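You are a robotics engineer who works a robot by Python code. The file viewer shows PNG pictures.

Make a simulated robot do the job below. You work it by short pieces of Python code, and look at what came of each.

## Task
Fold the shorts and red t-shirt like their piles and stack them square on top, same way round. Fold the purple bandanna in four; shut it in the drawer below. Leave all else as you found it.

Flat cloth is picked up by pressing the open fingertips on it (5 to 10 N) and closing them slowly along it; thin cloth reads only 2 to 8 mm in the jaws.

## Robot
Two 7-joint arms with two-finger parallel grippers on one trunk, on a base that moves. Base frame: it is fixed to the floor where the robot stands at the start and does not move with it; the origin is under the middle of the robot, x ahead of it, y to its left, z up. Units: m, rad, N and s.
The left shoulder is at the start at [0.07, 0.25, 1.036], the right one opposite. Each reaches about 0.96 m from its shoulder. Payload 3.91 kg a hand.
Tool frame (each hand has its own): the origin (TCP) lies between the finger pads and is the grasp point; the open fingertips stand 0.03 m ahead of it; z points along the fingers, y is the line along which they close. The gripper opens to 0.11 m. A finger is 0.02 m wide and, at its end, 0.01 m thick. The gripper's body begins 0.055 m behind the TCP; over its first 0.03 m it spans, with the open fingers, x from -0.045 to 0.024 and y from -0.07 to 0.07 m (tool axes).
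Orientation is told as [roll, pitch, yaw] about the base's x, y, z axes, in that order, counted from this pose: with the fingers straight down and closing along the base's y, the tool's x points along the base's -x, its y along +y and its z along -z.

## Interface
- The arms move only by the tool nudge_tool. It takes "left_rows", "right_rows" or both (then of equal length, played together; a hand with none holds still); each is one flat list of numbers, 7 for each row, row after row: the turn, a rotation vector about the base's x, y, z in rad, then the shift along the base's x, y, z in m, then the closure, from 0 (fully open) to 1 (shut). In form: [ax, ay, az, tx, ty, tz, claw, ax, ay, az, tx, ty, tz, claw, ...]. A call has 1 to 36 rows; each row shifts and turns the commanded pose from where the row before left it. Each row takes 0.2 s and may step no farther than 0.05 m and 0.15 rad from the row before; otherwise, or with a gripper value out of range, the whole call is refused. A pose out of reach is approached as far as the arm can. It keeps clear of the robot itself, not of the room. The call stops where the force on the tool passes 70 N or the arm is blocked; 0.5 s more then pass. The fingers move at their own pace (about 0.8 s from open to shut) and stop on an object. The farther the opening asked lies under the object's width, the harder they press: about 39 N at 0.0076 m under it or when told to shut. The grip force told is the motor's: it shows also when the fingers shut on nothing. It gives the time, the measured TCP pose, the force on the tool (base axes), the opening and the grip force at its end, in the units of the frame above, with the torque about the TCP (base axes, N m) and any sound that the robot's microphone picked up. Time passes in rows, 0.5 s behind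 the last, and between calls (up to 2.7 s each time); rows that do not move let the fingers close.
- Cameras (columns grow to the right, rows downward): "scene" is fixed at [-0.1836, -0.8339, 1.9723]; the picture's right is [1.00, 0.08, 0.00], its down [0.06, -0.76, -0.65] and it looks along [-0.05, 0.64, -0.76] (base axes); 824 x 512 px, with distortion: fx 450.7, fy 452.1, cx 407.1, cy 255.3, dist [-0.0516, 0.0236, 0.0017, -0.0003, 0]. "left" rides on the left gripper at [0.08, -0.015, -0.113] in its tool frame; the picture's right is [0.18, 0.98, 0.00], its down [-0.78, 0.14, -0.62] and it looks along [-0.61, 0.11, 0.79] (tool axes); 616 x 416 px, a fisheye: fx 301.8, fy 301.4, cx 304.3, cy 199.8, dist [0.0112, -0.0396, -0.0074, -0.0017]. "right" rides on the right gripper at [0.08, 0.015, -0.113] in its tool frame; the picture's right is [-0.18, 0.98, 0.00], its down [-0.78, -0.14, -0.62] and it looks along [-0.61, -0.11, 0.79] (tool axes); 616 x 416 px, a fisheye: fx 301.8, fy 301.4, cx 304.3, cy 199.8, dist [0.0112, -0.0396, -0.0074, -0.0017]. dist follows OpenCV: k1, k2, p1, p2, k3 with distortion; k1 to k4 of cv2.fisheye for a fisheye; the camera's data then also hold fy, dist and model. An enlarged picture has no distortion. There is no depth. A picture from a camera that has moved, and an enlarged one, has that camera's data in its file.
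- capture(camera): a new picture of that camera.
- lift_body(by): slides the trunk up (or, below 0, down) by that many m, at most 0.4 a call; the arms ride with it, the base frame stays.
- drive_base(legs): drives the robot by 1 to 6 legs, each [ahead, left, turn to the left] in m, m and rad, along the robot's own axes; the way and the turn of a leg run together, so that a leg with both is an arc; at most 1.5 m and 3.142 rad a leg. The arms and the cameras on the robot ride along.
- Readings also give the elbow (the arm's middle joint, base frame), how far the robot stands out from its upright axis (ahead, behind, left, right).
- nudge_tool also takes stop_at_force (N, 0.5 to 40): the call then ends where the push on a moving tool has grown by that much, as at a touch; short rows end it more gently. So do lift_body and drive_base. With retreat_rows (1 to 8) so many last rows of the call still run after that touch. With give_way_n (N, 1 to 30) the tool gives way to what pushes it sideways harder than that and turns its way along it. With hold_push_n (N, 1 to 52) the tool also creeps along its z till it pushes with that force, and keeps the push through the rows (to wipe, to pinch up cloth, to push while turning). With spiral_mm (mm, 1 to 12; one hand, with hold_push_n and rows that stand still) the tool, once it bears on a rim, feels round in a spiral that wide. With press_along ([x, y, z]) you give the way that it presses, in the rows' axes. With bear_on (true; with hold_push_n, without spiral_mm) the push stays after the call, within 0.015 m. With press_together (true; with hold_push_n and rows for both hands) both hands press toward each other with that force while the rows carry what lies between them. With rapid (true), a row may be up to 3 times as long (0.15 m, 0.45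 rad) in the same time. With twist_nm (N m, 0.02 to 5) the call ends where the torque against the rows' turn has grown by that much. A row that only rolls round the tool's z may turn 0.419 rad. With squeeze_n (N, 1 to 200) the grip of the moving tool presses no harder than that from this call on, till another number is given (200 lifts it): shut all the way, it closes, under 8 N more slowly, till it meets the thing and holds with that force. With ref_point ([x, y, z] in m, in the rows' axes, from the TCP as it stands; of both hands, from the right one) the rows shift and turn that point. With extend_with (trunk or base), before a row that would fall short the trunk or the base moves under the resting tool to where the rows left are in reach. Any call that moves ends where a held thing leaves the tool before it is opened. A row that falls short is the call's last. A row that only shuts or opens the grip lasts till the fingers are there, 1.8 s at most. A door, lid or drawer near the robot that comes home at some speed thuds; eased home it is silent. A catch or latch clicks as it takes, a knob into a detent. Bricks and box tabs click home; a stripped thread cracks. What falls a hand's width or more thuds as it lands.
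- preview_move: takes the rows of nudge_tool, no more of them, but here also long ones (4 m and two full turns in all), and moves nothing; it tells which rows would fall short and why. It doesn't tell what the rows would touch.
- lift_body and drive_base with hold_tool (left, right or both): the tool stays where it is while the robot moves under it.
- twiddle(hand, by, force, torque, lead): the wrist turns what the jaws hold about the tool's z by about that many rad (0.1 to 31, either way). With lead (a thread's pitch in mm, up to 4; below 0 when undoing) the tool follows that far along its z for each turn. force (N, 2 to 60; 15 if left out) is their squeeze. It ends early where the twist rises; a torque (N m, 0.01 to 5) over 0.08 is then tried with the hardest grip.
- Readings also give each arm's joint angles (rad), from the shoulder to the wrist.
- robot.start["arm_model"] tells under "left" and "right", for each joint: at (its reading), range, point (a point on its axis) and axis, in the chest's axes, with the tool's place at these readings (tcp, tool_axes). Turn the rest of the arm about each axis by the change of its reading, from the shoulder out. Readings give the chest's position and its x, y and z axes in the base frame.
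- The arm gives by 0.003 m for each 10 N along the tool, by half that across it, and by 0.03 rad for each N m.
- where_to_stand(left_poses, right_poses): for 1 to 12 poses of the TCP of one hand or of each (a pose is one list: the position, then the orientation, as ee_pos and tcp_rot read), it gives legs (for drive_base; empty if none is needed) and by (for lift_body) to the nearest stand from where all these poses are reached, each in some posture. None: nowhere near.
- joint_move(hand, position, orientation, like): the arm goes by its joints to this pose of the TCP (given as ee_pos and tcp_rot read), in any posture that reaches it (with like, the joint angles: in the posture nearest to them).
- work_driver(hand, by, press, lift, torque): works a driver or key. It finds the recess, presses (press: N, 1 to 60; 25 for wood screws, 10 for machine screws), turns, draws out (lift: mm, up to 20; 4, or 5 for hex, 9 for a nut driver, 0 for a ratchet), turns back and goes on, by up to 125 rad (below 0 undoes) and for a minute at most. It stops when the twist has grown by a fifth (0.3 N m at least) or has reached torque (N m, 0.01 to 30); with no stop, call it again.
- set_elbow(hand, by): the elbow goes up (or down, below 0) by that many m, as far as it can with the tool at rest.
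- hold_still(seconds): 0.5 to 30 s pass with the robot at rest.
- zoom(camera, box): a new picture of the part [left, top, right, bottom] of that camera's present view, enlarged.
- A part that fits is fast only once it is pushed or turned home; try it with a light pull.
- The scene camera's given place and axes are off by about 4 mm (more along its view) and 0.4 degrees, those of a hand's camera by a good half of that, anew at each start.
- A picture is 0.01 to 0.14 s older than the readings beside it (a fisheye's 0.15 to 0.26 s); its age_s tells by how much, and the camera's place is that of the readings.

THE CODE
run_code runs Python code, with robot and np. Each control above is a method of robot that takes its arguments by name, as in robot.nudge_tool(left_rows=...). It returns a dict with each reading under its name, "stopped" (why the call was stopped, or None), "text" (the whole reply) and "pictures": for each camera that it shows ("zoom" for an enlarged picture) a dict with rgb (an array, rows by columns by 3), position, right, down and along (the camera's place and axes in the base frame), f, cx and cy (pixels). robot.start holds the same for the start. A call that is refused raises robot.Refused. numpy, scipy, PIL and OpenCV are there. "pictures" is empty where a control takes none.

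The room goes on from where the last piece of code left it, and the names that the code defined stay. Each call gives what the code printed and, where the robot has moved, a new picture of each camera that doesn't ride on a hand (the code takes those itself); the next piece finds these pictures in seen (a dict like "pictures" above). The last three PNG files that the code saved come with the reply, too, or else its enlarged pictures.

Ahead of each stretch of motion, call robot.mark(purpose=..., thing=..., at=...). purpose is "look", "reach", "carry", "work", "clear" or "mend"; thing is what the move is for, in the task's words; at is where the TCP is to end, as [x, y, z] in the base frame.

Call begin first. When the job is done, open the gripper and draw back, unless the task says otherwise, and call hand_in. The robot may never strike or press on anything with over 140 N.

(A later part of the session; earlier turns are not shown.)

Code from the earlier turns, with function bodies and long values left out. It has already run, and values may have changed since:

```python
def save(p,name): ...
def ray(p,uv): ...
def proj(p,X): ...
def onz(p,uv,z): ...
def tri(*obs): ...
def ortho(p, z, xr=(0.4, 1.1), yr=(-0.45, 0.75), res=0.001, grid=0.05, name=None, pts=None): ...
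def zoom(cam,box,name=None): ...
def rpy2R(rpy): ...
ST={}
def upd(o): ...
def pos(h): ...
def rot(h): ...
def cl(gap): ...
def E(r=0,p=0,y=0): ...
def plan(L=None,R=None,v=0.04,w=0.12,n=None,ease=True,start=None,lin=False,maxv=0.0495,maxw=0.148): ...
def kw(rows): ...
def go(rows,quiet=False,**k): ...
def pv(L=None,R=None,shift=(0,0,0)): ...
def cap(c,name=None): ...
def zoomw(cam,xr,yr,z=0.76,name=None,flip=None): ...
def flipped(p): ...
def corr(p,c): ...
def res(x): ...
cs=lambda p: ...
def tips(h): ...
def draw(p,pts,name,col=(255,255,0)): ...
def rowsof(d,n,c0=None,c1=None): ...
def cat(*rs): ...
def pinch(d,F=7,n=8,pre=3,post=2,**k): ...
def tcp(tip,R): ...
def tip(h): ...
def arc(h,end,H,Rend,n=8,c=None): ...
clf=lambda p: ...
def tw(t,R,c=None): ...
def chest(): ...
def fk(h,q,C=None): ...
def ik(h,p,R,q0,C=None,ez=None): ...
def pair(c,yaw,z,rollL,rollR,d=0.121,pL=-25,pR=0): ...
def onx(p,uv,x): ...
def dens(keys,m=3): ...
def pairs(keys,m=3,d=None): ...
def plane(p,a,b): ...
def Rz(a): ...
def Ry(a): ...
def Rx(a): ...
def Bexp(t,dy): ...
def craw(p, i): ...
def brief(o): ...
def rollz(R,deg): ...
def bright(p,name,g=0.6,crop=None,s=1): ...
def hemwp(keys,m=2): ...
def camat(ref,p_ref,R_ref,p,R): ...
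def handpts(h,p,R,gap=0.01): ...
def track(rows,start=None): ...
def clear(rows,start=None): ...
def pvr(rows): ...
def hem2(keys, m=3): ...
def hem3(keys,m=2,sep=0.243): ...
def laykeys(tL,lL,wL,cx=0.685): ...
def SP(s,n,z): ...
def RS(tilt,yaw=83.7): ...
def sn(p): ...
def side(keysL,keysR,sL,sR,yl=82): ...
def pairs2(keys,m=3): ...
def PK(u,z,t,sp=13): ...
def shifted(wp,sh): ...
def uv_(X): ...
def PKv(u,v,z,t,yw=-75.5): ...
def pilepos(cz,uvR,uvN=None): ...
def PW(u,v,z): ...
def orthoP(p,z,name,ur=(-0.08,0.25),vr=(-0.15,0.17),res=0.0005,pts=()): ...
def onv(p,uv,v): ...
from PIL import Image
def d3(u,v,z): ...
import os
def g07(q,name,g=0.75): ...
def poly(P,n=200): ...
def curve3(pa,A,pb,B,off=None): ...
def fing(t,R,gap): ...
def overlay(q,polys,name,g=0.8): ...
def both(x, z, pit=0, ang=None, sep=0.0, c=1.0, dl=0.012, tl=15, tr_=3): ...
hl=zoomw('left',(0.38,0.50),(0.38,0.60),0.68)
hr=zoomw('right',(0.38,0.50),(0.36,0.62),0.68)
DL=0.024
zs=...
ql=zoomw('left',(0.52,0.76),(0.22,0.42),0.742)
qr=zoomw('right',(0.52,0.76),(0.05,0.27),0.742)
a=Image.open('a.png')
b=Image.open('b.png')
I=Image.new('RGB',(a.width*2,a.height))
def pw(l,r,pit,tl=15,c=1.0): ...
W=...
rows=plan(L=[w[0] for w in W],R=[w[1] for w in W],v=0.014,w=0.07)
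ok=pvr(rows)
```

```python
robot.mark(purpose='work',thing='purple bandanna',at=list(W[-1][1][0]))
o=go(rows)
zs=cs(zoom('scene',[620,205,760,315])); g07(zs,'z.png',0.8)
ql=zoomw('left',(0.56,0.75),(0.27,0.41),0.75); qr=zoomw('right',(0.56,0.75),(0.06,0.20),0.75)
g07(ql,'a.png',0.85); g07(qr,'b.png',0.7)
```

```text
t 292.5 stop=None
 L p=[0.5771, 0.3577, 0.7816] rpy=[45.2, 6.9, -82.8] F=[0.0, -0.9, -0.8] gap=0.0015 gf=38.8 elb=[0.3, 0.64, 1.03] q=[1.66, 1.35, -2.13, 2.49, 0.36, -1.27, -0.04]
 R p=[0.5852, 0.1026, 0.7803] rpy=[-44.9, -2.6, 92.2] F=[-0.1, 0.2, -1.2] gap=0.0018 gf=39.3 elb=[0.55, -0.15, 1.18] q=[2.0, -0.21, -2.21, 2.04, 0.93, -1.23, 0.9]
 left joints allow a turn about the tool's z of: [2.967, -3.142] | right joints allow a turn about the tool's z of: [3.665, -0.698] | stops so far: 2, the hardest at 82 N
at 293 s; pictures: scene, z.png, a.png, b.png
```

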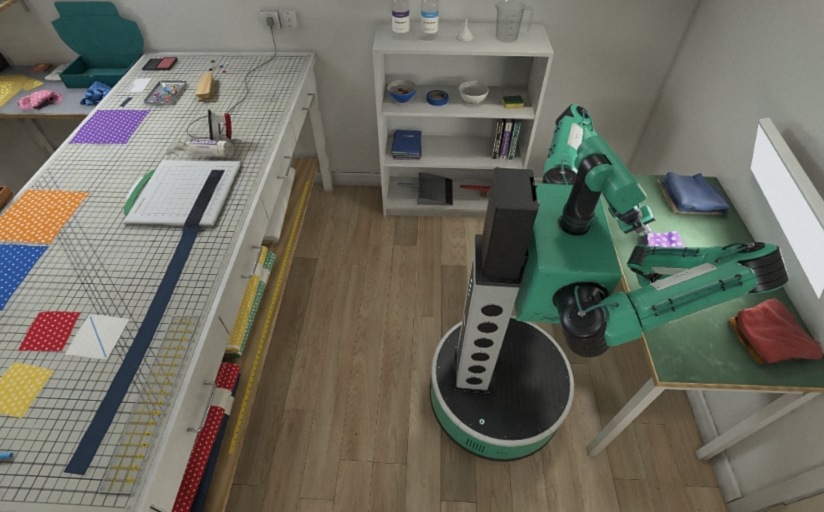

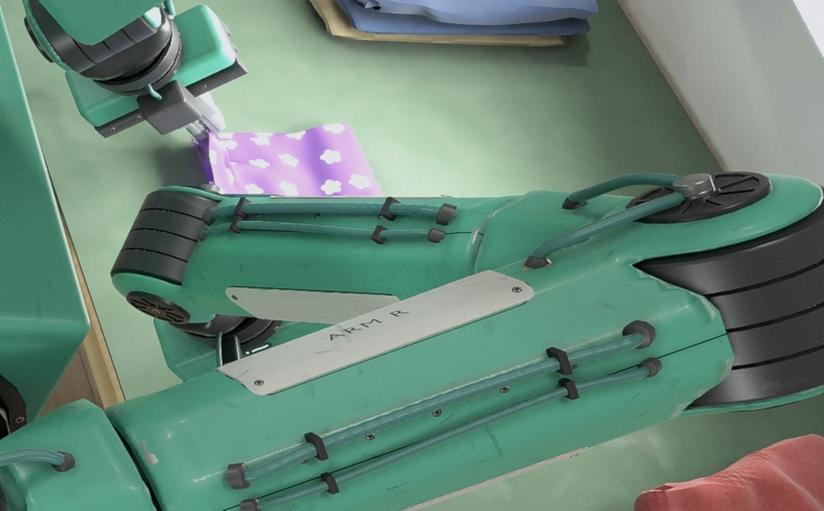

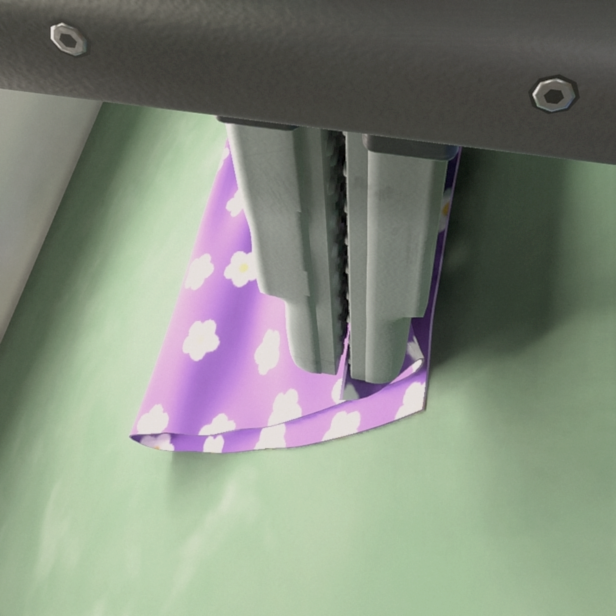

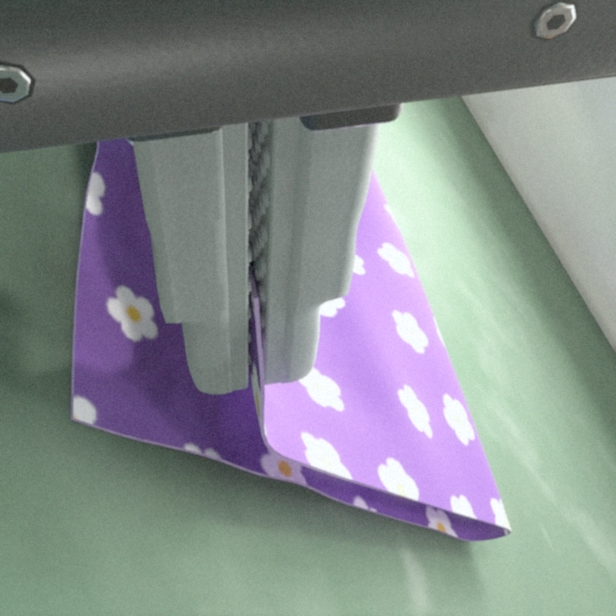

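```python
Rr=rot('right'); tr=tip('right')
rows=plan(R=[tw(tr+[0,0,0.002],Rr,cl(0.014)),tw(tr+[-0.004,-0.012,0.004],Rr,cl(0.016)),tw(tr+[-0.012,-0.04,0.012],Rr,cl(0.016)),tw(np.array([0.62,0.0,0.84]),Ry(-20)*Rx(10)*Rz(85),cl(0.03)),tw(np.array([0.65,-0.01,0.90]),Rx(20)*Rz(85),cl(0.035))],v=0.02,w=0.1)
rows=cat(rowsof({'right':[0,0,0.001]},2,cl(0.014),cl(0.014)),rows)
ok=pvr(rows)
```

```text
16 rows: every row is in reach
right panel min 0.131 at row 16 (last 0.131); body over table 0.024
at 293 s; pictures: scene
```

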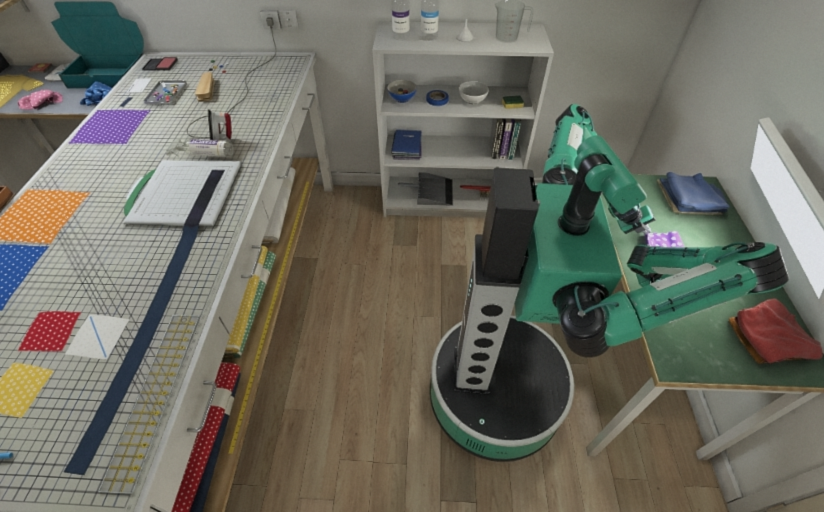

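```python
rows['right'][:,6]=np.minimum(rows['right'][:,6],cl(0.014))
robot.mark(purpose='clear',thing='purple bandanna',at=list(tcp(np.array([0.65,-0.01,0.90]),Rx(20)*Rz(85))))
o=go(rows)
zs=cs(zoom('scene',[620,205,760,315])); g07(zs,'z.png',0.8)
qr=zoomw('right',(0.56,0.76),(0.06,0.40),0.75); g07(qr,'b.png',0.8)
ql=zoomw('left',(0.57,0.68),(0.32,0.40),0.75); g07(ql,'a.png',0.85)
```

```text
t 296.4 stop=None
 L p=[0.5768, 0.3579, 0.7815] rpy=[45.2, 6.8, -82.7] F=[0.1, -0.5, -0.6] gap=0.0015 gf=39.1 elb=[0.29, 0.64, 1.03] q=[1.66, 1.36, -2.13, 2.49, 0.35, -1.27, -0.04]
 R p=[0.6498, -0.0202, 0.9292] rpy=[1.8, -19.7, 84.7] F=[-0.1, 0.7, -0.8] gap=0.0339 gf=0.1 elb=[0.51, -0.42, 1.18] q=[2.02, 0.51, -1.92, 1.87, 2.05, -1.02, -0.29]
 right joints allow a turn about the tool's z of: [3.84, -2.793] | stops so far: 2, the hardest at 82 N
at 296 s; pictures: scene, z.png, b.png, a.png
```

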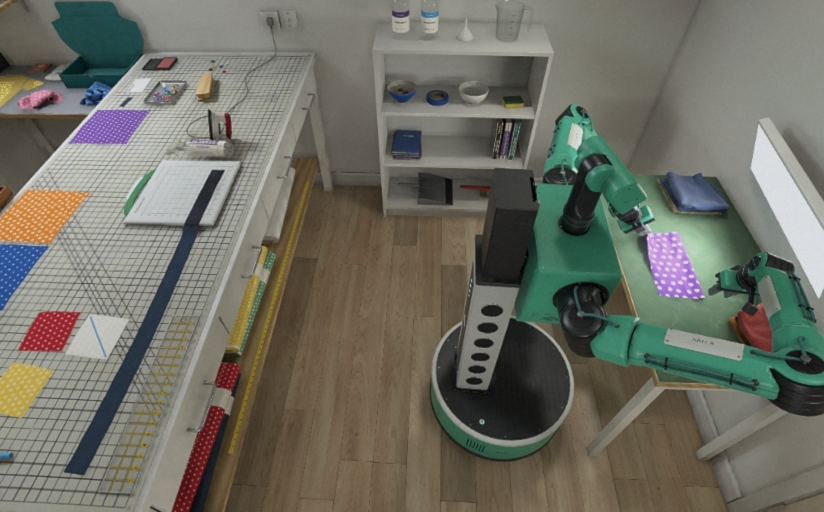

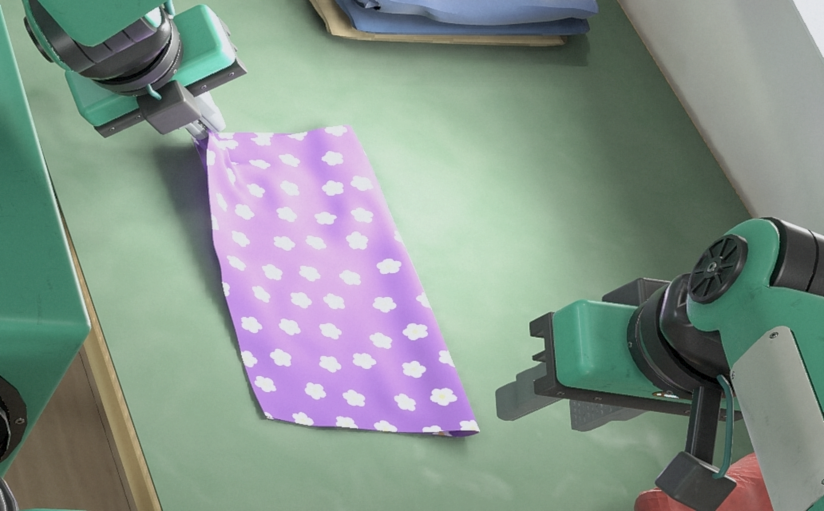

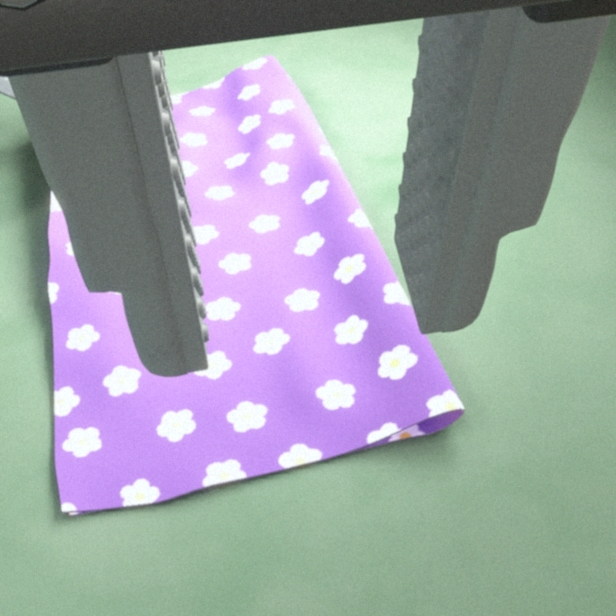

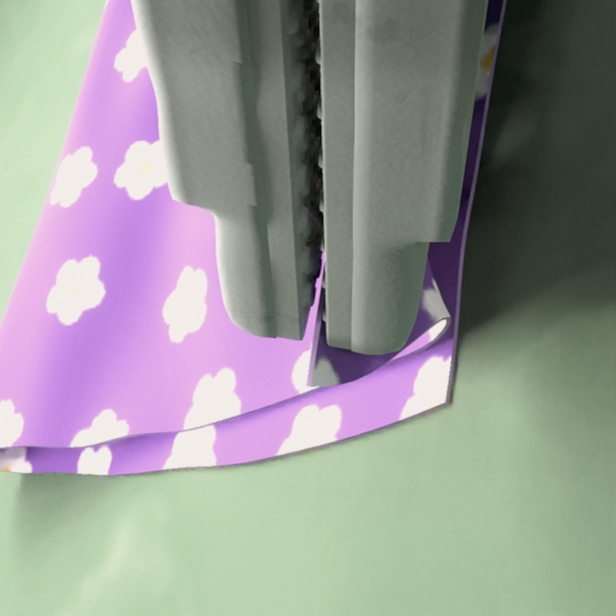

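```python
Rl=rot('left'); nrm=Rl.apply([0,1,0]); p0=pos('left')
for uv in [(310,385),(318,300),(323,255)]:
    d=ray(ql,[uv])[0]; X=ql['position']+d*((p0-ql['position'])@nrm)/(d@nrm); print(uv,X.round(4),Rl.inv().apply(X-tip('left')).round(4))
print('U',onz(ql,[(447,325)],0.75),onz(ql,[(447,325)],0.757),'D',onz(ql,[(448,403)],0.742))
ortho(zs,0.745,xr=(0.54,0.78),yr=(0.05,0.42),res=0.0005,grid=0.02,name='c.png')
z2=cs(zoom('scene',[635,218,675,248])); g07(z2,'z.png',1.0)
```

```text
(310, 385) [0.5871 0.3805 0.771 ] [-0.0197 -0.      0.0116]
(318, 300) [0.5807 0.3731 0.7774] [-0.014   0.      0.0218]
(323, 255) [0.578  0.3691 0.7802] [-0.0107 -0.      0.0263]
U [[0.58691068 0.36554827 0.75      ]] [[0.57999926 0.36884119 0.757     ]] D [[0.59245721 0.37328336 0.742     ]]
at 296 s; pictures: c.png, z.png
```

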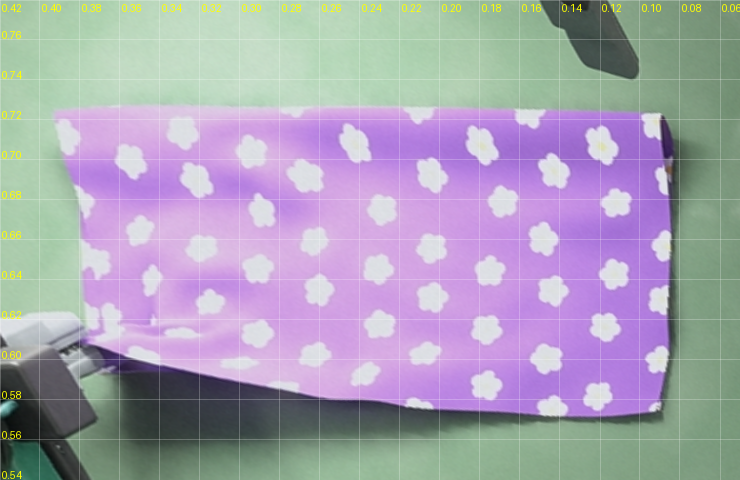

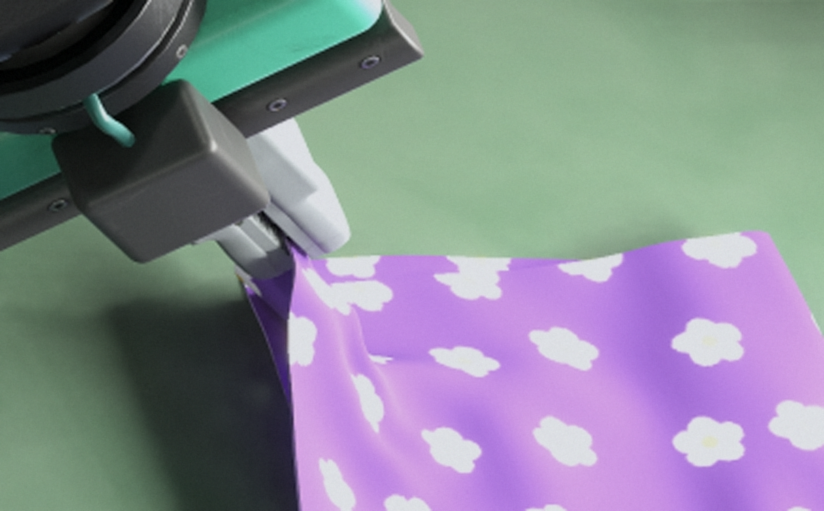

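```python
for pit,tl in [(-35,42),(-30,42),(-30,35)]:
    LF=Ry(pit)*Rx(tl)*Rz(-90)
    rows=plan(L=[tw(np.array([0.600,0.368,0.764]),Ry((pit-45)/2)*Rx((tl+10)/2)*Rz(-90),1.0),tw(np.array([0.599,0.373,0.758]),LF,1.0)],v=0.01,w=0.08)
    print(pit,tl); ok=pvr(rows)
```

```text
-35 42
9 rows: every row is in reach
left panel min 0.329 at row 9 (last 0.329); body over table 0.008
-30 42
10 rows: every row is in reach
left panel min 0.324 at row 10 (last 0.324); body over table 0.015
-30 35
8 rows: every row is in reach
left panel min 0.326 at row 8 (last 0.326); body over table 0.023
at 296 s; pictures: scene
```

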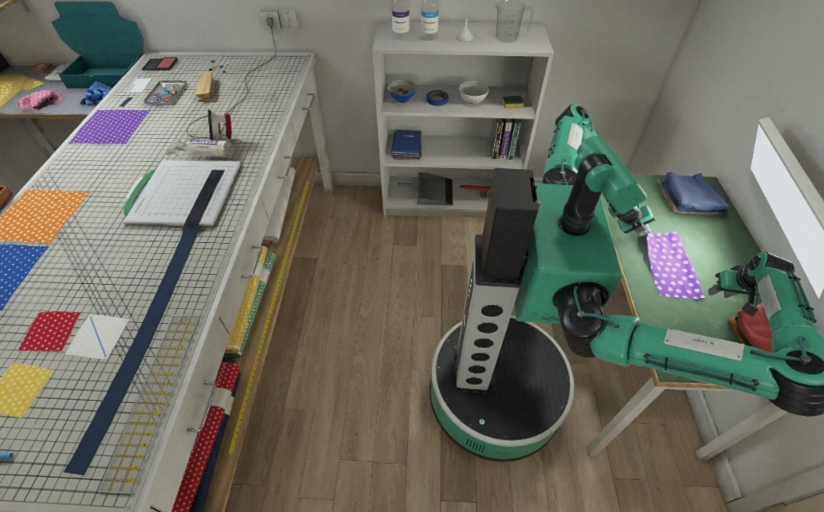

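```python
LF=Ry(-30)*Rx(38)*Rz(-90)
rows=plan(L=[tw(np.array([0.602,0.366,0.772]),Ry(-38)*Rx(24)*Rz(-90),1.0),tw(np.array([0.597,0.371,0.770]),Ry(-32)*Rx(35)*Rz(-90),1.0),tw(np.array([0.592,0.373,0.759]),LF,1.0)],v=0.008,w=0.08)
ok=pvr(rows)
robot.mark(purpose='work',thing='purple bandanna',at=list(tcp(np.array([0.592,0.373,0.759]),LF)))
o=go(rows)
zs=cs(zoom('scene',[620,205,760,315])); g07(zs,'z.png',0.9)
ql=flipped(zoom('left',[190,30,420,230])); g07(ql,'a.png',0.9)
```

```text
10 rows: every row is in reach
left panel min 0.326 at row 7 (last 0.331); body over table 0.021
t 299.0 stop=None
 L p=[0.5803, 0.3538, 0.7795] rpy=[36.1, 32.1, -68.7] F=[0.0, -0.5, -0.7] gap=0.0015 gf=38.9 elb=[0.43, 0.57, 1.04] q=[1.66, 0.97, -2.09, 2.35, 0.76, -1.86, 0.06]
 R p=[0.6497, -0.0206, 0.9294] rpy=[1.7, -19.7, 84.7] F=[-0.1, 0.8, -0.7] gap=0.0339 gf=0.1 elb=[0.51, -0.42, 1.18] q=[2.03, 0.51, -1.92, 1.87, 2.05, -1.03, -0.29]
 left joints allow a turn about the tool's z of: [3.316, -3.142] | stops so far: 2, the hardest at 82 N
at 299 s; pictures: scene, z.png, a.png
```

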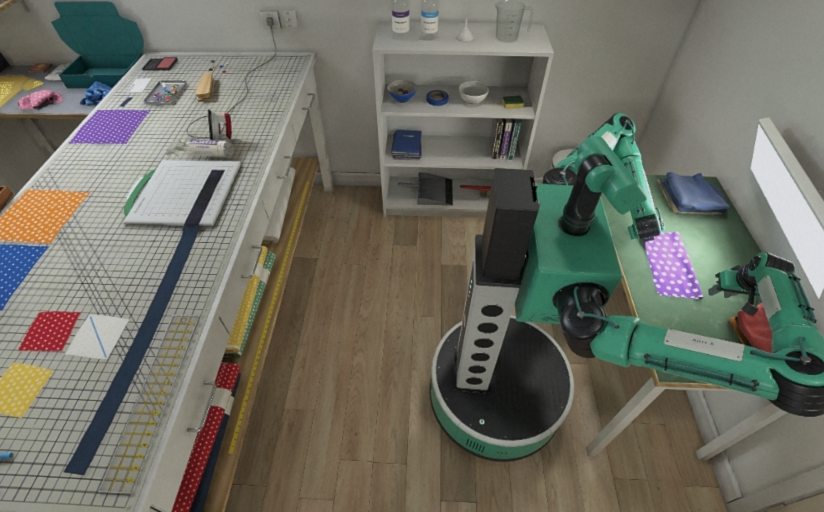

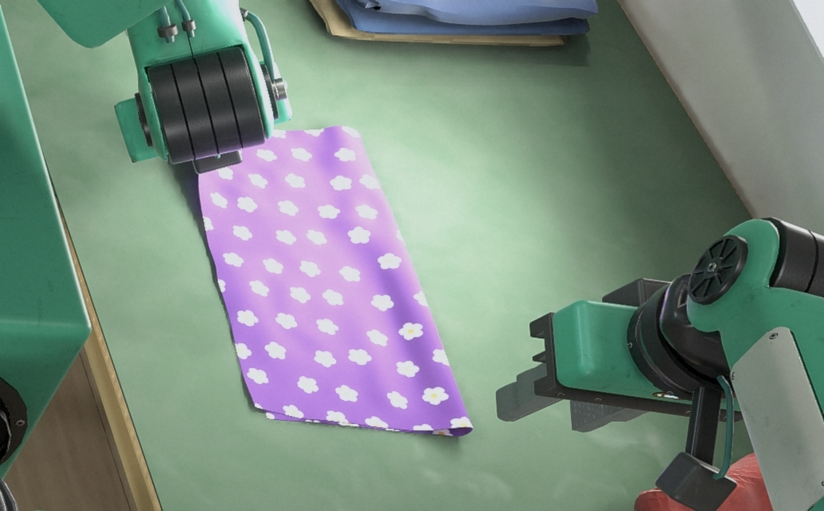

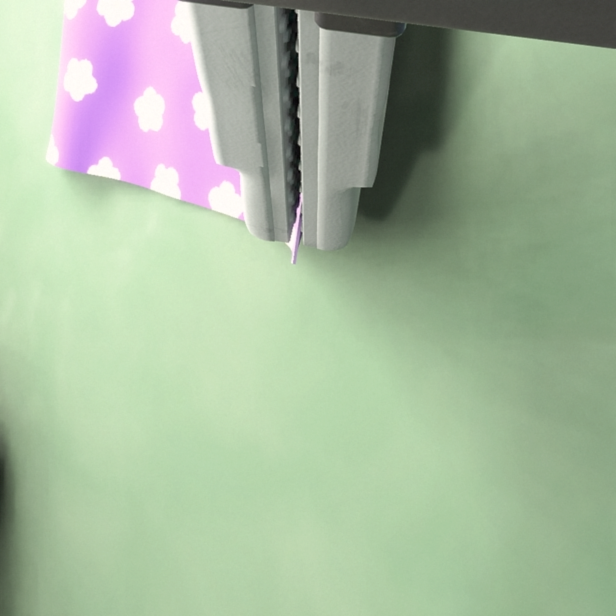

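```python
ortho(zs,0.743,xr=(0.54,0.78),yr=(0.05,0.42),res=0.0005,grid=0.02,name='c.png')
qr=zoomw('right',(0.55,0.75),(0.07,0.16),0.745); g07(qr,'b.png',0.9)
qr2=zoomw('right',(0.54,0.66),(0.25,0.42),0.755); g07(qr2,'a.png',0.9)
print(onz(ql,[(60,167),(120,180),(240,218)],0.748))
```

```text
[[0.71050139 0.38007828 0.748     ]
 [0.67694865 0.37878812 0.748     ]
 [0.62339873 0.38003793 0.748     ]]
at 299 s; pictures: c.png, b.png, a.png
```

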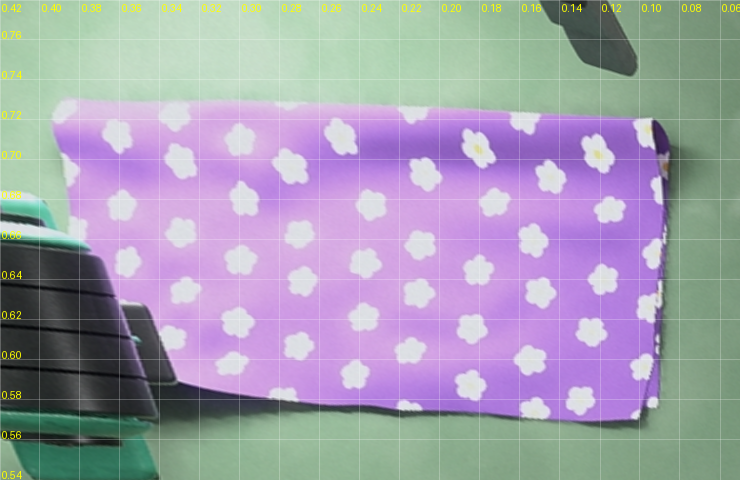

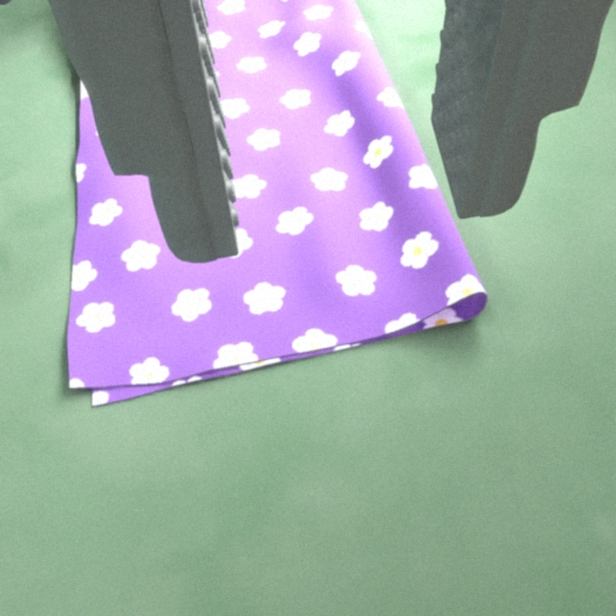

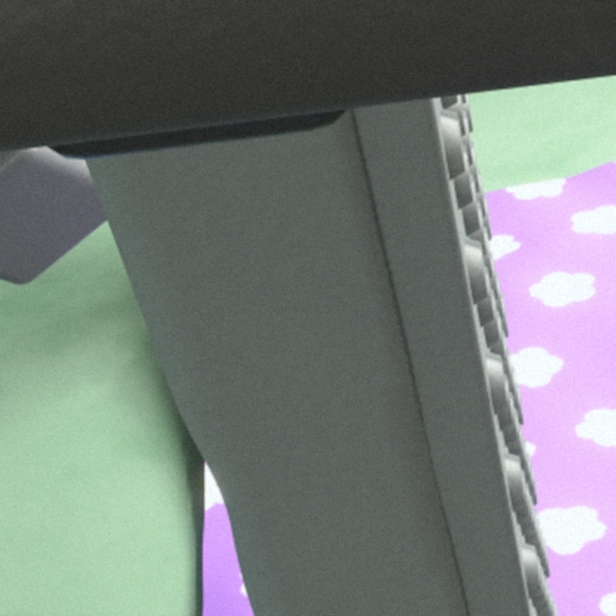

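```python
t=tip('left')
rows=plan(L=[tw(t+[0.014,-0.007,-0.001],LF,1.0)],v=0.004)
o=go(rows,quiet=True)
zs=cs(zoom('scene',[620,205,760,315]))
ortho(zs,0.743,xr=(0.54,0.78),yr=(0.05,0.42),res=0.0005,grid=0.02,name='c.png')
ql=flipped(zoom('left',[190,30,420,230])); g07(ql,'a.png',0.9)
qr=zoomw('right',(0.55,0.75),(0.07,0.16),0.745); g07(qr,'b.png',0.9)
```

```text
at 300 s; pictures: scene, c.png, a.png, b.png
```

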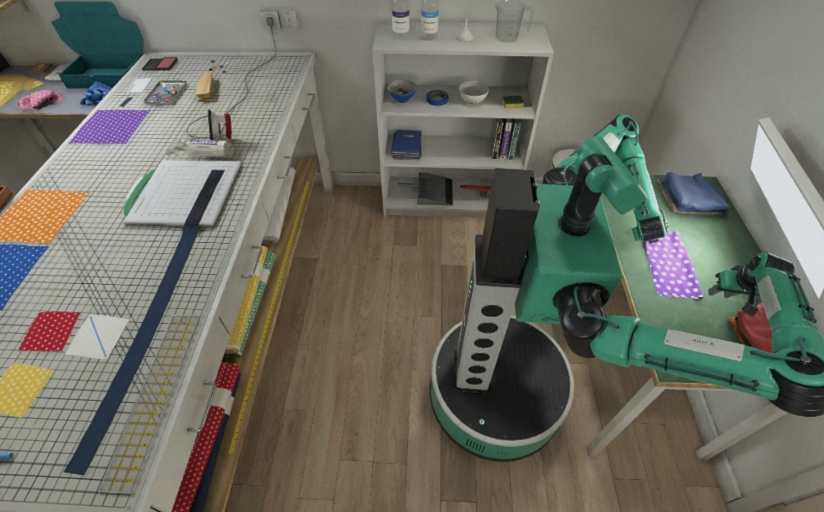

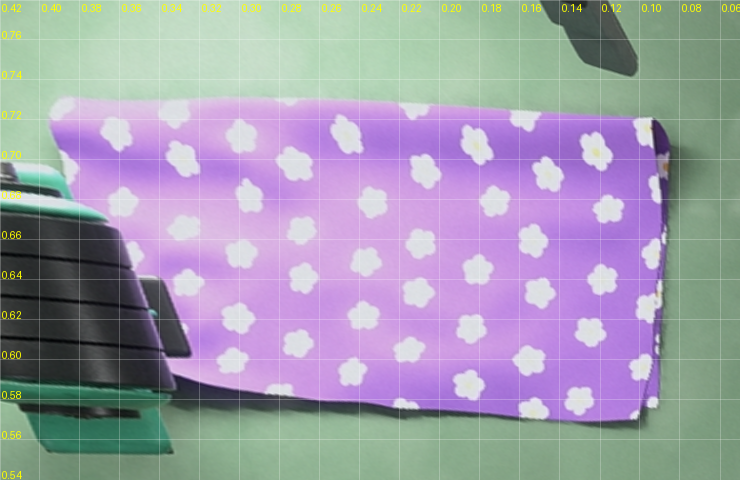

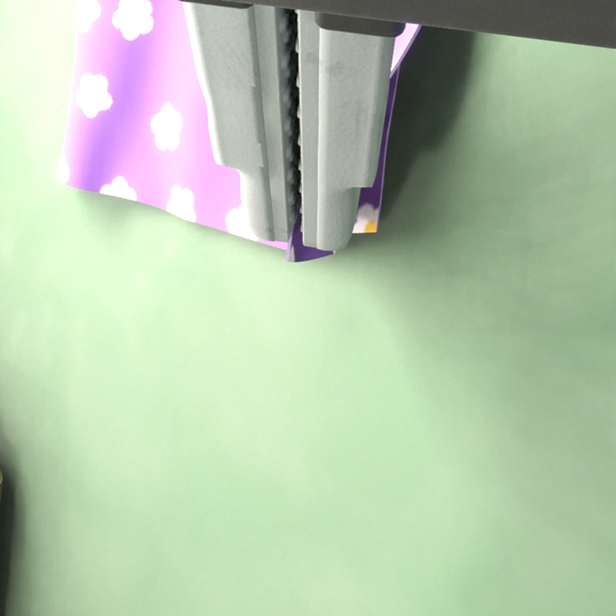

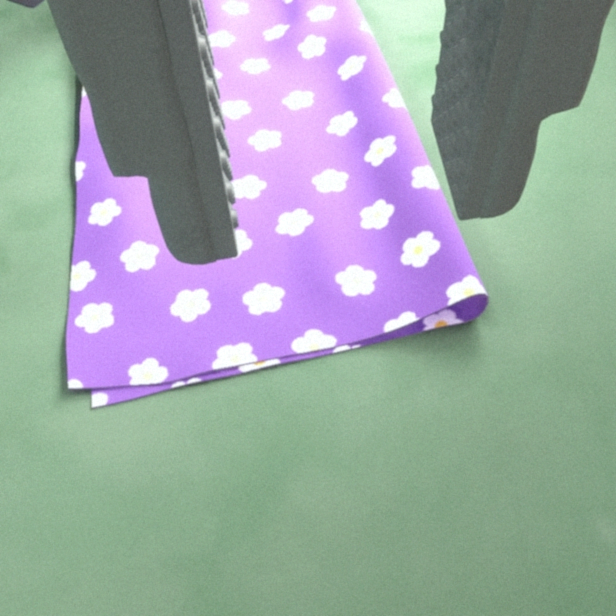

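```python
print('D',onz(ql,[(377,232)],0.742))
HB=np.array([0.4335,0.489,0.6635]); pull=np.array([-np.cos(np.radians(1.9)),-np.sin(np.radians(1.9)),0])
t=tip('left')
for pit in(-50,-65,-80):
    LHd=Rz(1.9)*Ry(pit)*Rz(-90); fh=LHd.apply([0,0,-1.])
    wp=[tw(t+[-0.005,0.002,0.002],LF,cl(0.016)),tw(t+[-0.035,0.003,0.03],LF,cl(0.02)),tw(np.array([0.49,0.43,0.82]),Ry(-38)*Rx(15)*Rz(-90),cl(0.03)),tw(np.array([0.41,0.48,0.76]),Ry((pit-40)/2)*Rz(-90),cl(0.035)),tw(HB-0.04*fh,LHd,cl(0.035))]
    wp2=wp+[tw(HB+0.015*fh,LHd,cl(0.035)),tw(HB+0.015*fh+0.27*pull,LHd,cl(0.035))]
    rows=plan(L=wp2,v=0.04,w=0.14)
    print(pit); o=robot.preview_move(**kw(rows)); print(len(rows['left']),o['text'])
print(ST['stands out'],ST['chest position'])
```

```text
D [[0.59632735 0.36907498 0.742     ]]
-50
29 left hand would fall short: row 5, 6, 7, 8, 9, 10, 11, 12, 13, 25, 26, 27, 28, 29 (row 5: joint 4 at its end (1 is at the shoulder); short by 0.024 m and 0.087 rad; another posture of the arm reaches the last pose; with extend_with the robot looks for a place from which the rows are in reach)
-65
31 left hand would fall short: row 5, 6, 7, 8, 9, 10, 11, 12, 13, 14, 27, 28, 29, 30, 31 (row 5: joint 4 at its end (1 is at the shoulder); short by 0.019 m and 0.07 rad; another posture of the arm reaches the last pose; with extend_with the robot looks for a place from which the rows are in reach)
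-80
32 left hand would fall short: row 5, 6, 7, 8, 9, 10, 11, 12, 13, 14, 15, 28, 29, 30, 31, 32 (row 5: joint 4 at its end (1 is at the shoulder); short by 0.019 m and 0.07 rad; another posture of the arm reaches the last pose; with extend_with the robot looks for a place from which the rows are in reach)
[0.59, 0.29, 0.64, 0.5] [0.1223, 0.0082, 1.0316]
at 300 s; pictures: scene
```

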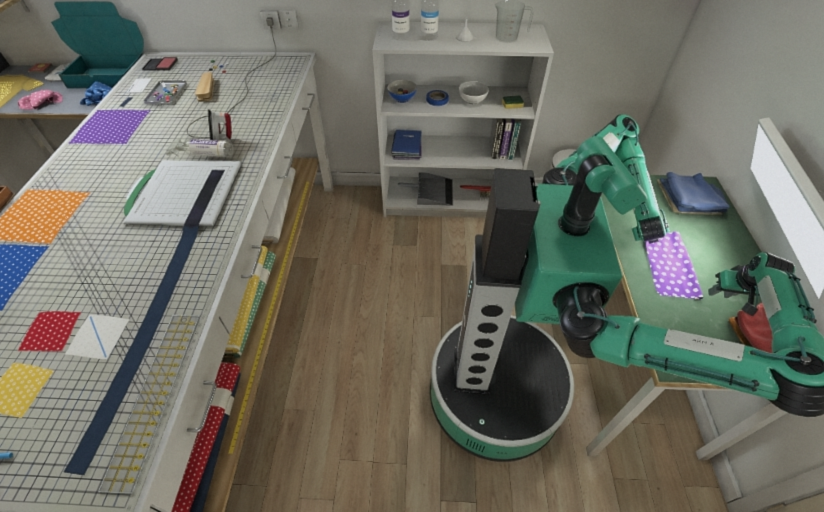

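```python
print(ST['robot x, y, heading'])
b0=np.array([0.118,0.008,0])
def back(wp,th,db=(0,0)):
    Q=Rz(-th); return [(Q.apply(np.array(p)-b0-np.r_[db,0])+b0,Q*r,c) for p,r,c in wp]
def tryst(th,db,Lw,Rw,tag):
    rows=plan(L=back(Lw,th,db) if Lw else None,R=back(Rw,th,db) if Rw else None,v=0.09,w=0.3,maxv=0.12,maxw=0.4,ease=False)
    o=robot.preview_move(**kw(rows)); print(tag,th,db,len(next(iter(rows.values()))),o['text'][:330])
def fwd(wp,th,db=(0,0)):
    Q=Rz(th); return [(Q.apply(np.array(p)-b0)+b0+np.r_[db,0],Q*r,c) for p,r,c in wp]
LHd=Rz(1.9)*Ry(-55)*Rz(-90); fh=LHd.apply([0,0,-1.])
for th,db in[(45,(0,0)),(45,(-0.04,0)),(55,(0,0))]:
    Lw=fwd([tw(np.array([0.57,0.375,0.83]),Rz(-th)*Ry(-35)*Rz(-90),cl(0.03))],th,db)+[tw(HB-0.05*fh,LHd,cl(0.035)),tw(HB+0.015*fh,LHd,cl(0.035)),tw(HB+0.015*fh+0.30*pull,LHd,cl(0.035))]
    tryst(th,db,Lw,None,'pull')
```

```text
[0.1179, 0.0082, -0.001]
pull 45 (0, 0) 19 every row is in reach
pull 45 (-0.04, 0) 19 every row is in reach
pull 55 (0, 0) 21 every row is in reach
at 300 s; pictures: scene
```

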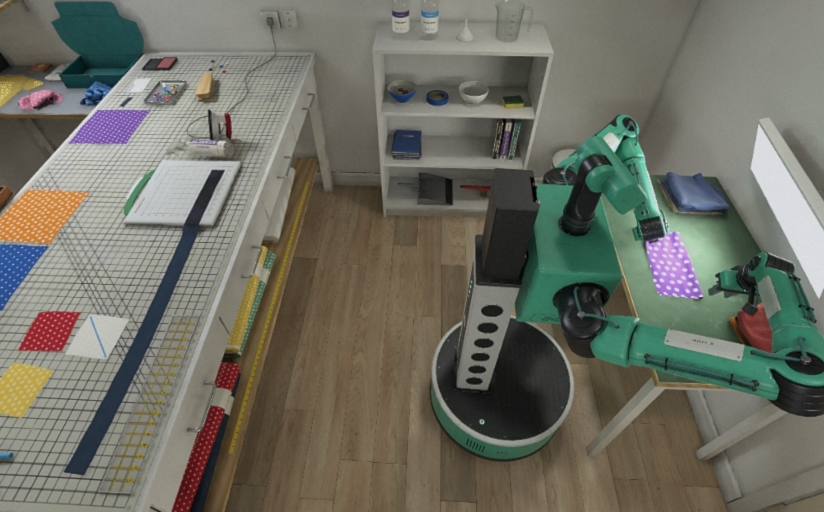

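```python
def duo(c,yaw,z,roll=0,d=0.095,pL=-16,pR=10,cL=None):
    # left at c-u*d/2 (camera outward), right at c+u*d/2 (camera outward); roll>0: fingers point toward local +y
    u=np.array([np.cos(np.radians(yaw)),np.sin(np.radians(yaw))])
    return (tw(np.r_[np.array(c)-u*d/2,z],Rz(yaw)*Rx(roll)*Ry(pL),cL), tw(np.r_[np.array(c)+u*d/2,z],Rz(yaw)*Rx(roll)*Ry(pR)*Rz(180),cL))
for th,db in[(45,(0,0)),(52,(0,0))]:
    S=[duo((0.65,0.238),0,0.82),duo((0.65,0.238),0,0.745),duo((0.65,0.238),0,0.92),duo((0.33,0.45),0,0.92),duo((0.31,0.45),0,0.77),duo((0.31,0.56),0,0.63,-25)]
    Lw=fwd([tw(np.array([0.57,0.375,0.83]),Rz(-th)*Ry(-35)*Rz(-90),cl(0.03))],th,db)+[s[0] for s in S]
    Rw=fwd([(pos('right'),rot('right'),None)],th,db)+[s[1] for s in S]
    try: tryst(th,db,Lw,Rw,'pinch+lay1')
    except robot.Refused as e: print(e)
    S=[duo((0.65,0.238),0,0.82),duo((0.65,0.238),0,0.92),duo((0.42,0.48),-90,0.92),duo((0.42,0.48),-90,0.77),duo((0.30,0.48),-90,0.63,15)]
    Lw=fwd([tw(np.array([0.57,0.375,0.83]),Rz(-th)*Ry(-35)*Rz(-90),cl(0.03))],th,db)+[s[0] for s in S]
    Rw=fwd([(pos('right'),rot('right'),None)],th,db)+[s[1] for s in S]
    try: tryst(th,db,Lw,Rw,'pinch+lay2')
    except robot.Refused as e: print(e)
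```

```text
pinch+lay1 45 (0, 0) 24 right hand would fall short: row 24 (row 24: joint 2 at its end (1 is at the shoulder); short by 0.041 m and 0.087 rad; no clear posture reaches the last pose from here; it does with the base 0.071 m ahead and 0.071 to the left; it does with the tool turned by [0.332, -0.384, -0.087] rad about the base axes; with extend_with the
pinch+lay2 45 (0, 0) 23 every row is in reach
pinch+lay1 52 (0, 0) 25 right hand would fall short: row 25 (row 25: joint 2 at its end (1 is at the shoulder); short by 0.007 m and 0.017 rad; the last pose is in reach with the trunk moved by -0.05 m; with extend_with the robot looks for a place from which the rows are in reach)
pinch+lay2 52 (0, 0) 24 every row is in reach
at 300 s; pictures: scene
```

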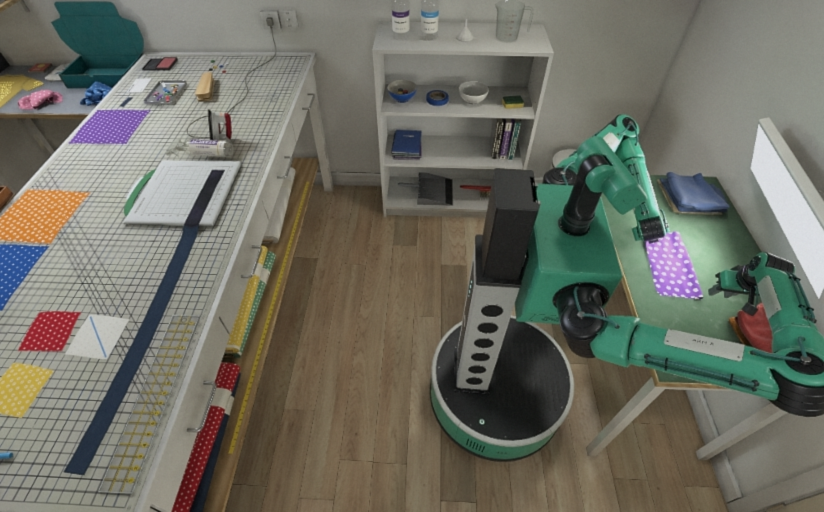

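```python
t=tip('left'); LU=Rz(-50)*Ry(-30)*Rz(-90)
wp=[tw(t+[-0.008,0.002,0.003],LF,cl(0.016)),tw(t+[-0.036,0.004,0.028],LF,cl(0.018)),tw(np.array([0.585,0.37,0.85]),Ry(-25)*Rx(15)*Rz(-100),cl(0.035))]
rows=plan(L=wp,v=0.018,w=0.12); rows['left'][:,6]=np.minimum(rows['left'][:,6],cl(0.015))
rows=cat(rowsof({'left':[-0.004,0.001,0.001]},2,cl(0.015),cl(0.015)),rows)
ok=pvr(rows)
if ok:
    robot.mark(purpose='clear',thing='purple bandanna',at=list(wp[-1][0]))
    o=go(rows)
    zs=cs(zoom('scene',[620,205,760,315]))
    ortho(zs,0.743,xr=(0.54,0.78),yr=(0.05,0.42),res=0.0005,grid=0.02,name='c.png')
    ql=zoomw('left',(0.55,0.74),(0.27,0.41),0.745); g07(ql,'a.png',0.9)
    z=zoom('scene',[720,285,824,375],'z.png')
```

```text
11 rows: every row is in reach
left panel min 0.304 at row 11 (last 0.304); body over table 0.021
t 303.0 stop=None
 L p=[0.5698, 0.3631, 0.8766] rpy=[23.2, 17.7, -93.0] F=[-0.1, -0.8, -0.5] gap=0.0337 gf=0.0 elb=[0.31, 0.64, 1.07] q=[1.92, 1.3, -1.91, 2.44, 1.12, -1.57, -0.55]
 R p=[0.6501, -0.0205, 0.929] rpy=[1.8, -19.6, 84.7] F=[-0.1, 0.7, -0.8] gap=0.0339 gf=0.1 elb=[0.51, -0.42, 1.19] q=[2.02, 0.51, -1.92, 1.87, 2.04, -1.02, -0.29]
 left joints allow a turn about the tool's z of: [2.443, -3.491] | stops so far: 2, the hardest at 82 N
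at 303 s; pictures: scene, c.png, a.png, z.png
```

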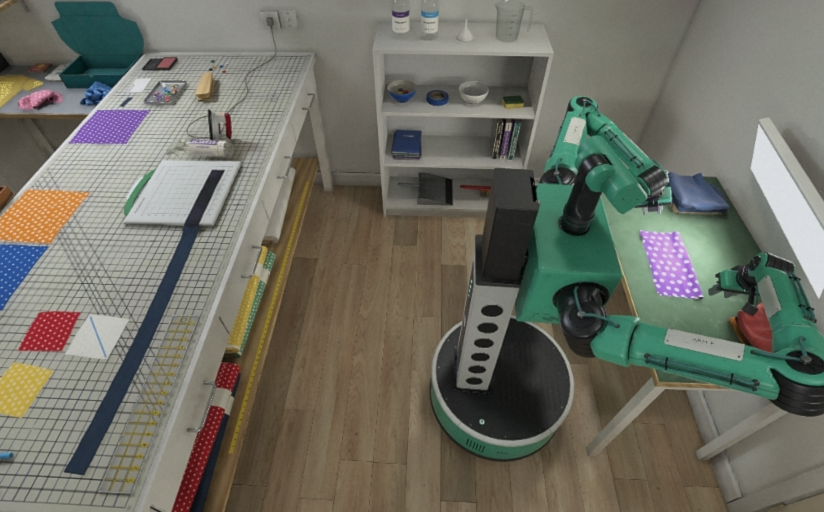

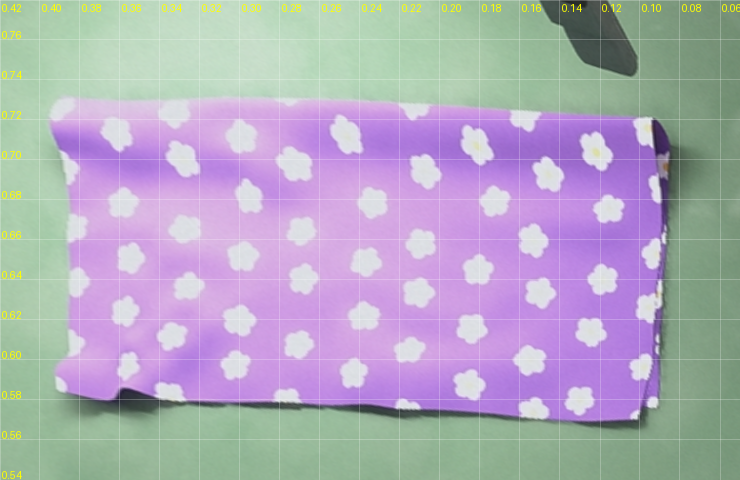

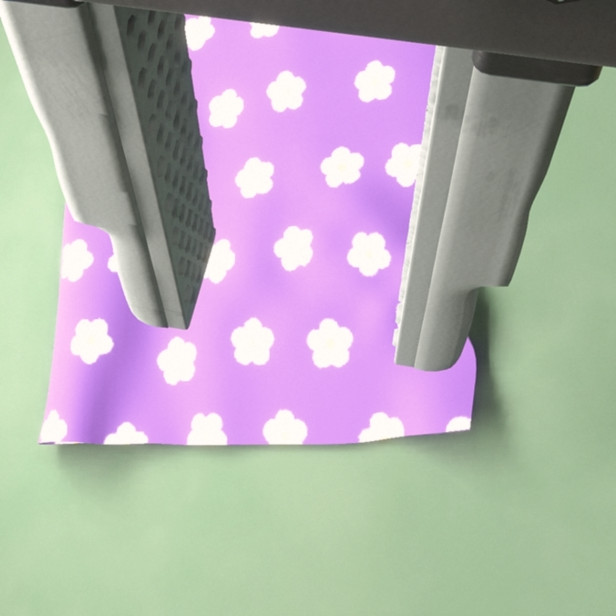

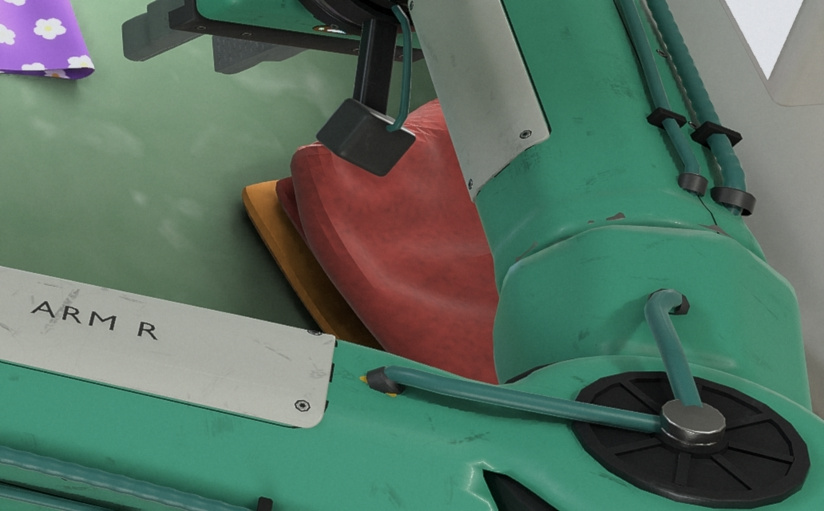

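```python
zhalf=zs
robot.mark(purpose='reach',thing='drawer',at=[float(v) for v in HB])
o=upd(robot.drive_base(legs=[[0,0,0.96]])); brief(o); print(ST['robot x, y, heading'])
pl=cap('left','l.png'); pr=cap('right','r.png')
a=Image.open('l.png'); b=Image.open('r.png'); I=Image.new('RGB',(a.width*2,a.height)); I.paste(a,(0,0)); I.paste(b,(a.width,0)); I.save('lr.png'); os.remove('l.png'); os.remove('r.png')
z=zoom('scene',[720,285,824,375],'z.png')
```

```text
t 305.9 stop=None
 L p=[0.0871, 0.581, 0.8764] rpy=[23.2, 17.8, -38.1] F=[0.3, -0.4, -0.6] gap=0.0337 gf=0.2 elb=[-0.29, 0.53, 1.07] q=[1.92, 1.3, -1.91, 2.44, 1.12, -1.57, -0.54]
 R p=[0.4472, 0.4261, 0.9293] rpy=[1.7, -19.6, 139.6] F=[-0.5, 0.3, -0.7] gap=0.0339 gf=0.1 elb=[0.7, 0.08, 1.18] q=[2.02, 0.51, -1.92, 1.87, 2.04, -1.02, -0.29]
 stops so far: 2, the hardest at 82 N
[0.1221, 0.0089, 0.954]
at 306 s; pictures: scene, lr.png, z.png
```

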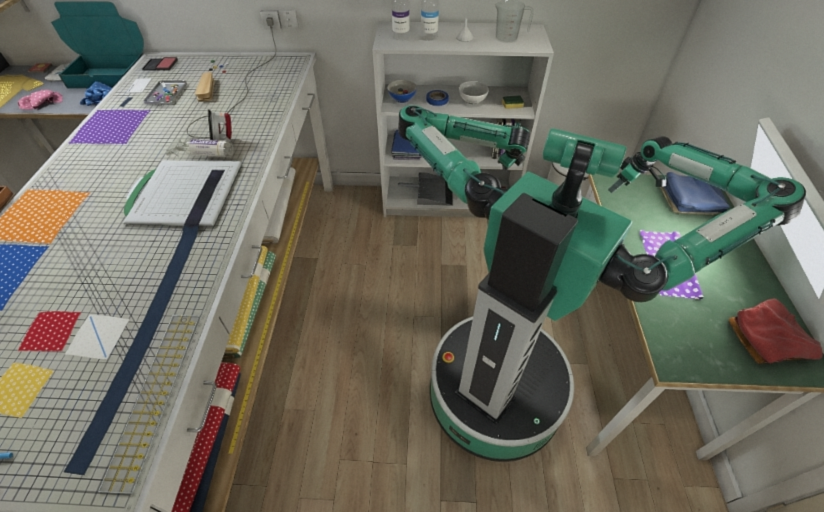

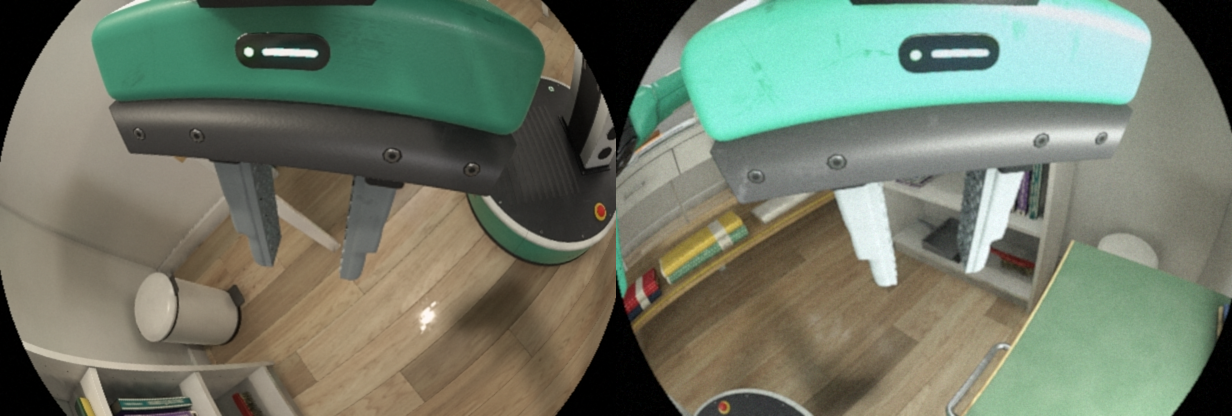

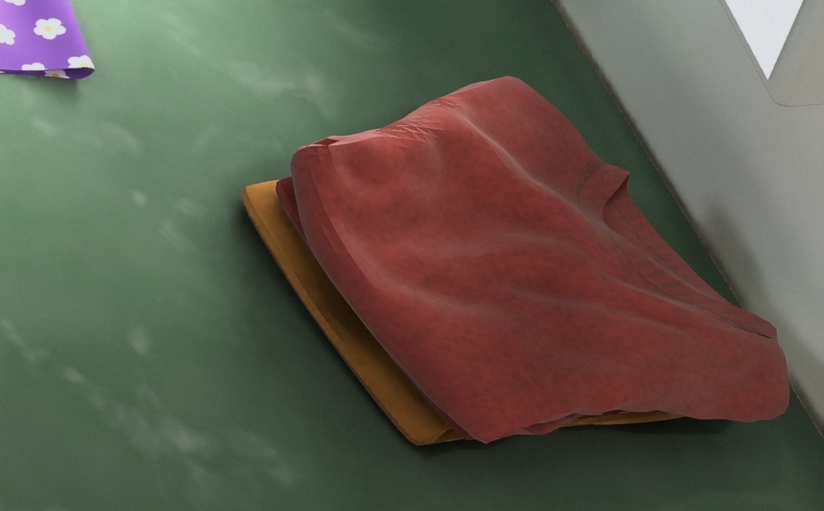

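```python
zc=cs(z)
orthoP(zc,0.79,'o.png',ur=(-0.05,0.25),vr=(-0.14,0.14),res=0.0005,pts=[(0.013,0.08),(0.013,-0.08),(0.2,0.08),(0.2,-0.08)])
z3=zoom('scene',[650,160,745,225],'z.png')
```

```text
at 306 s; pictures: o.png, z.png
```

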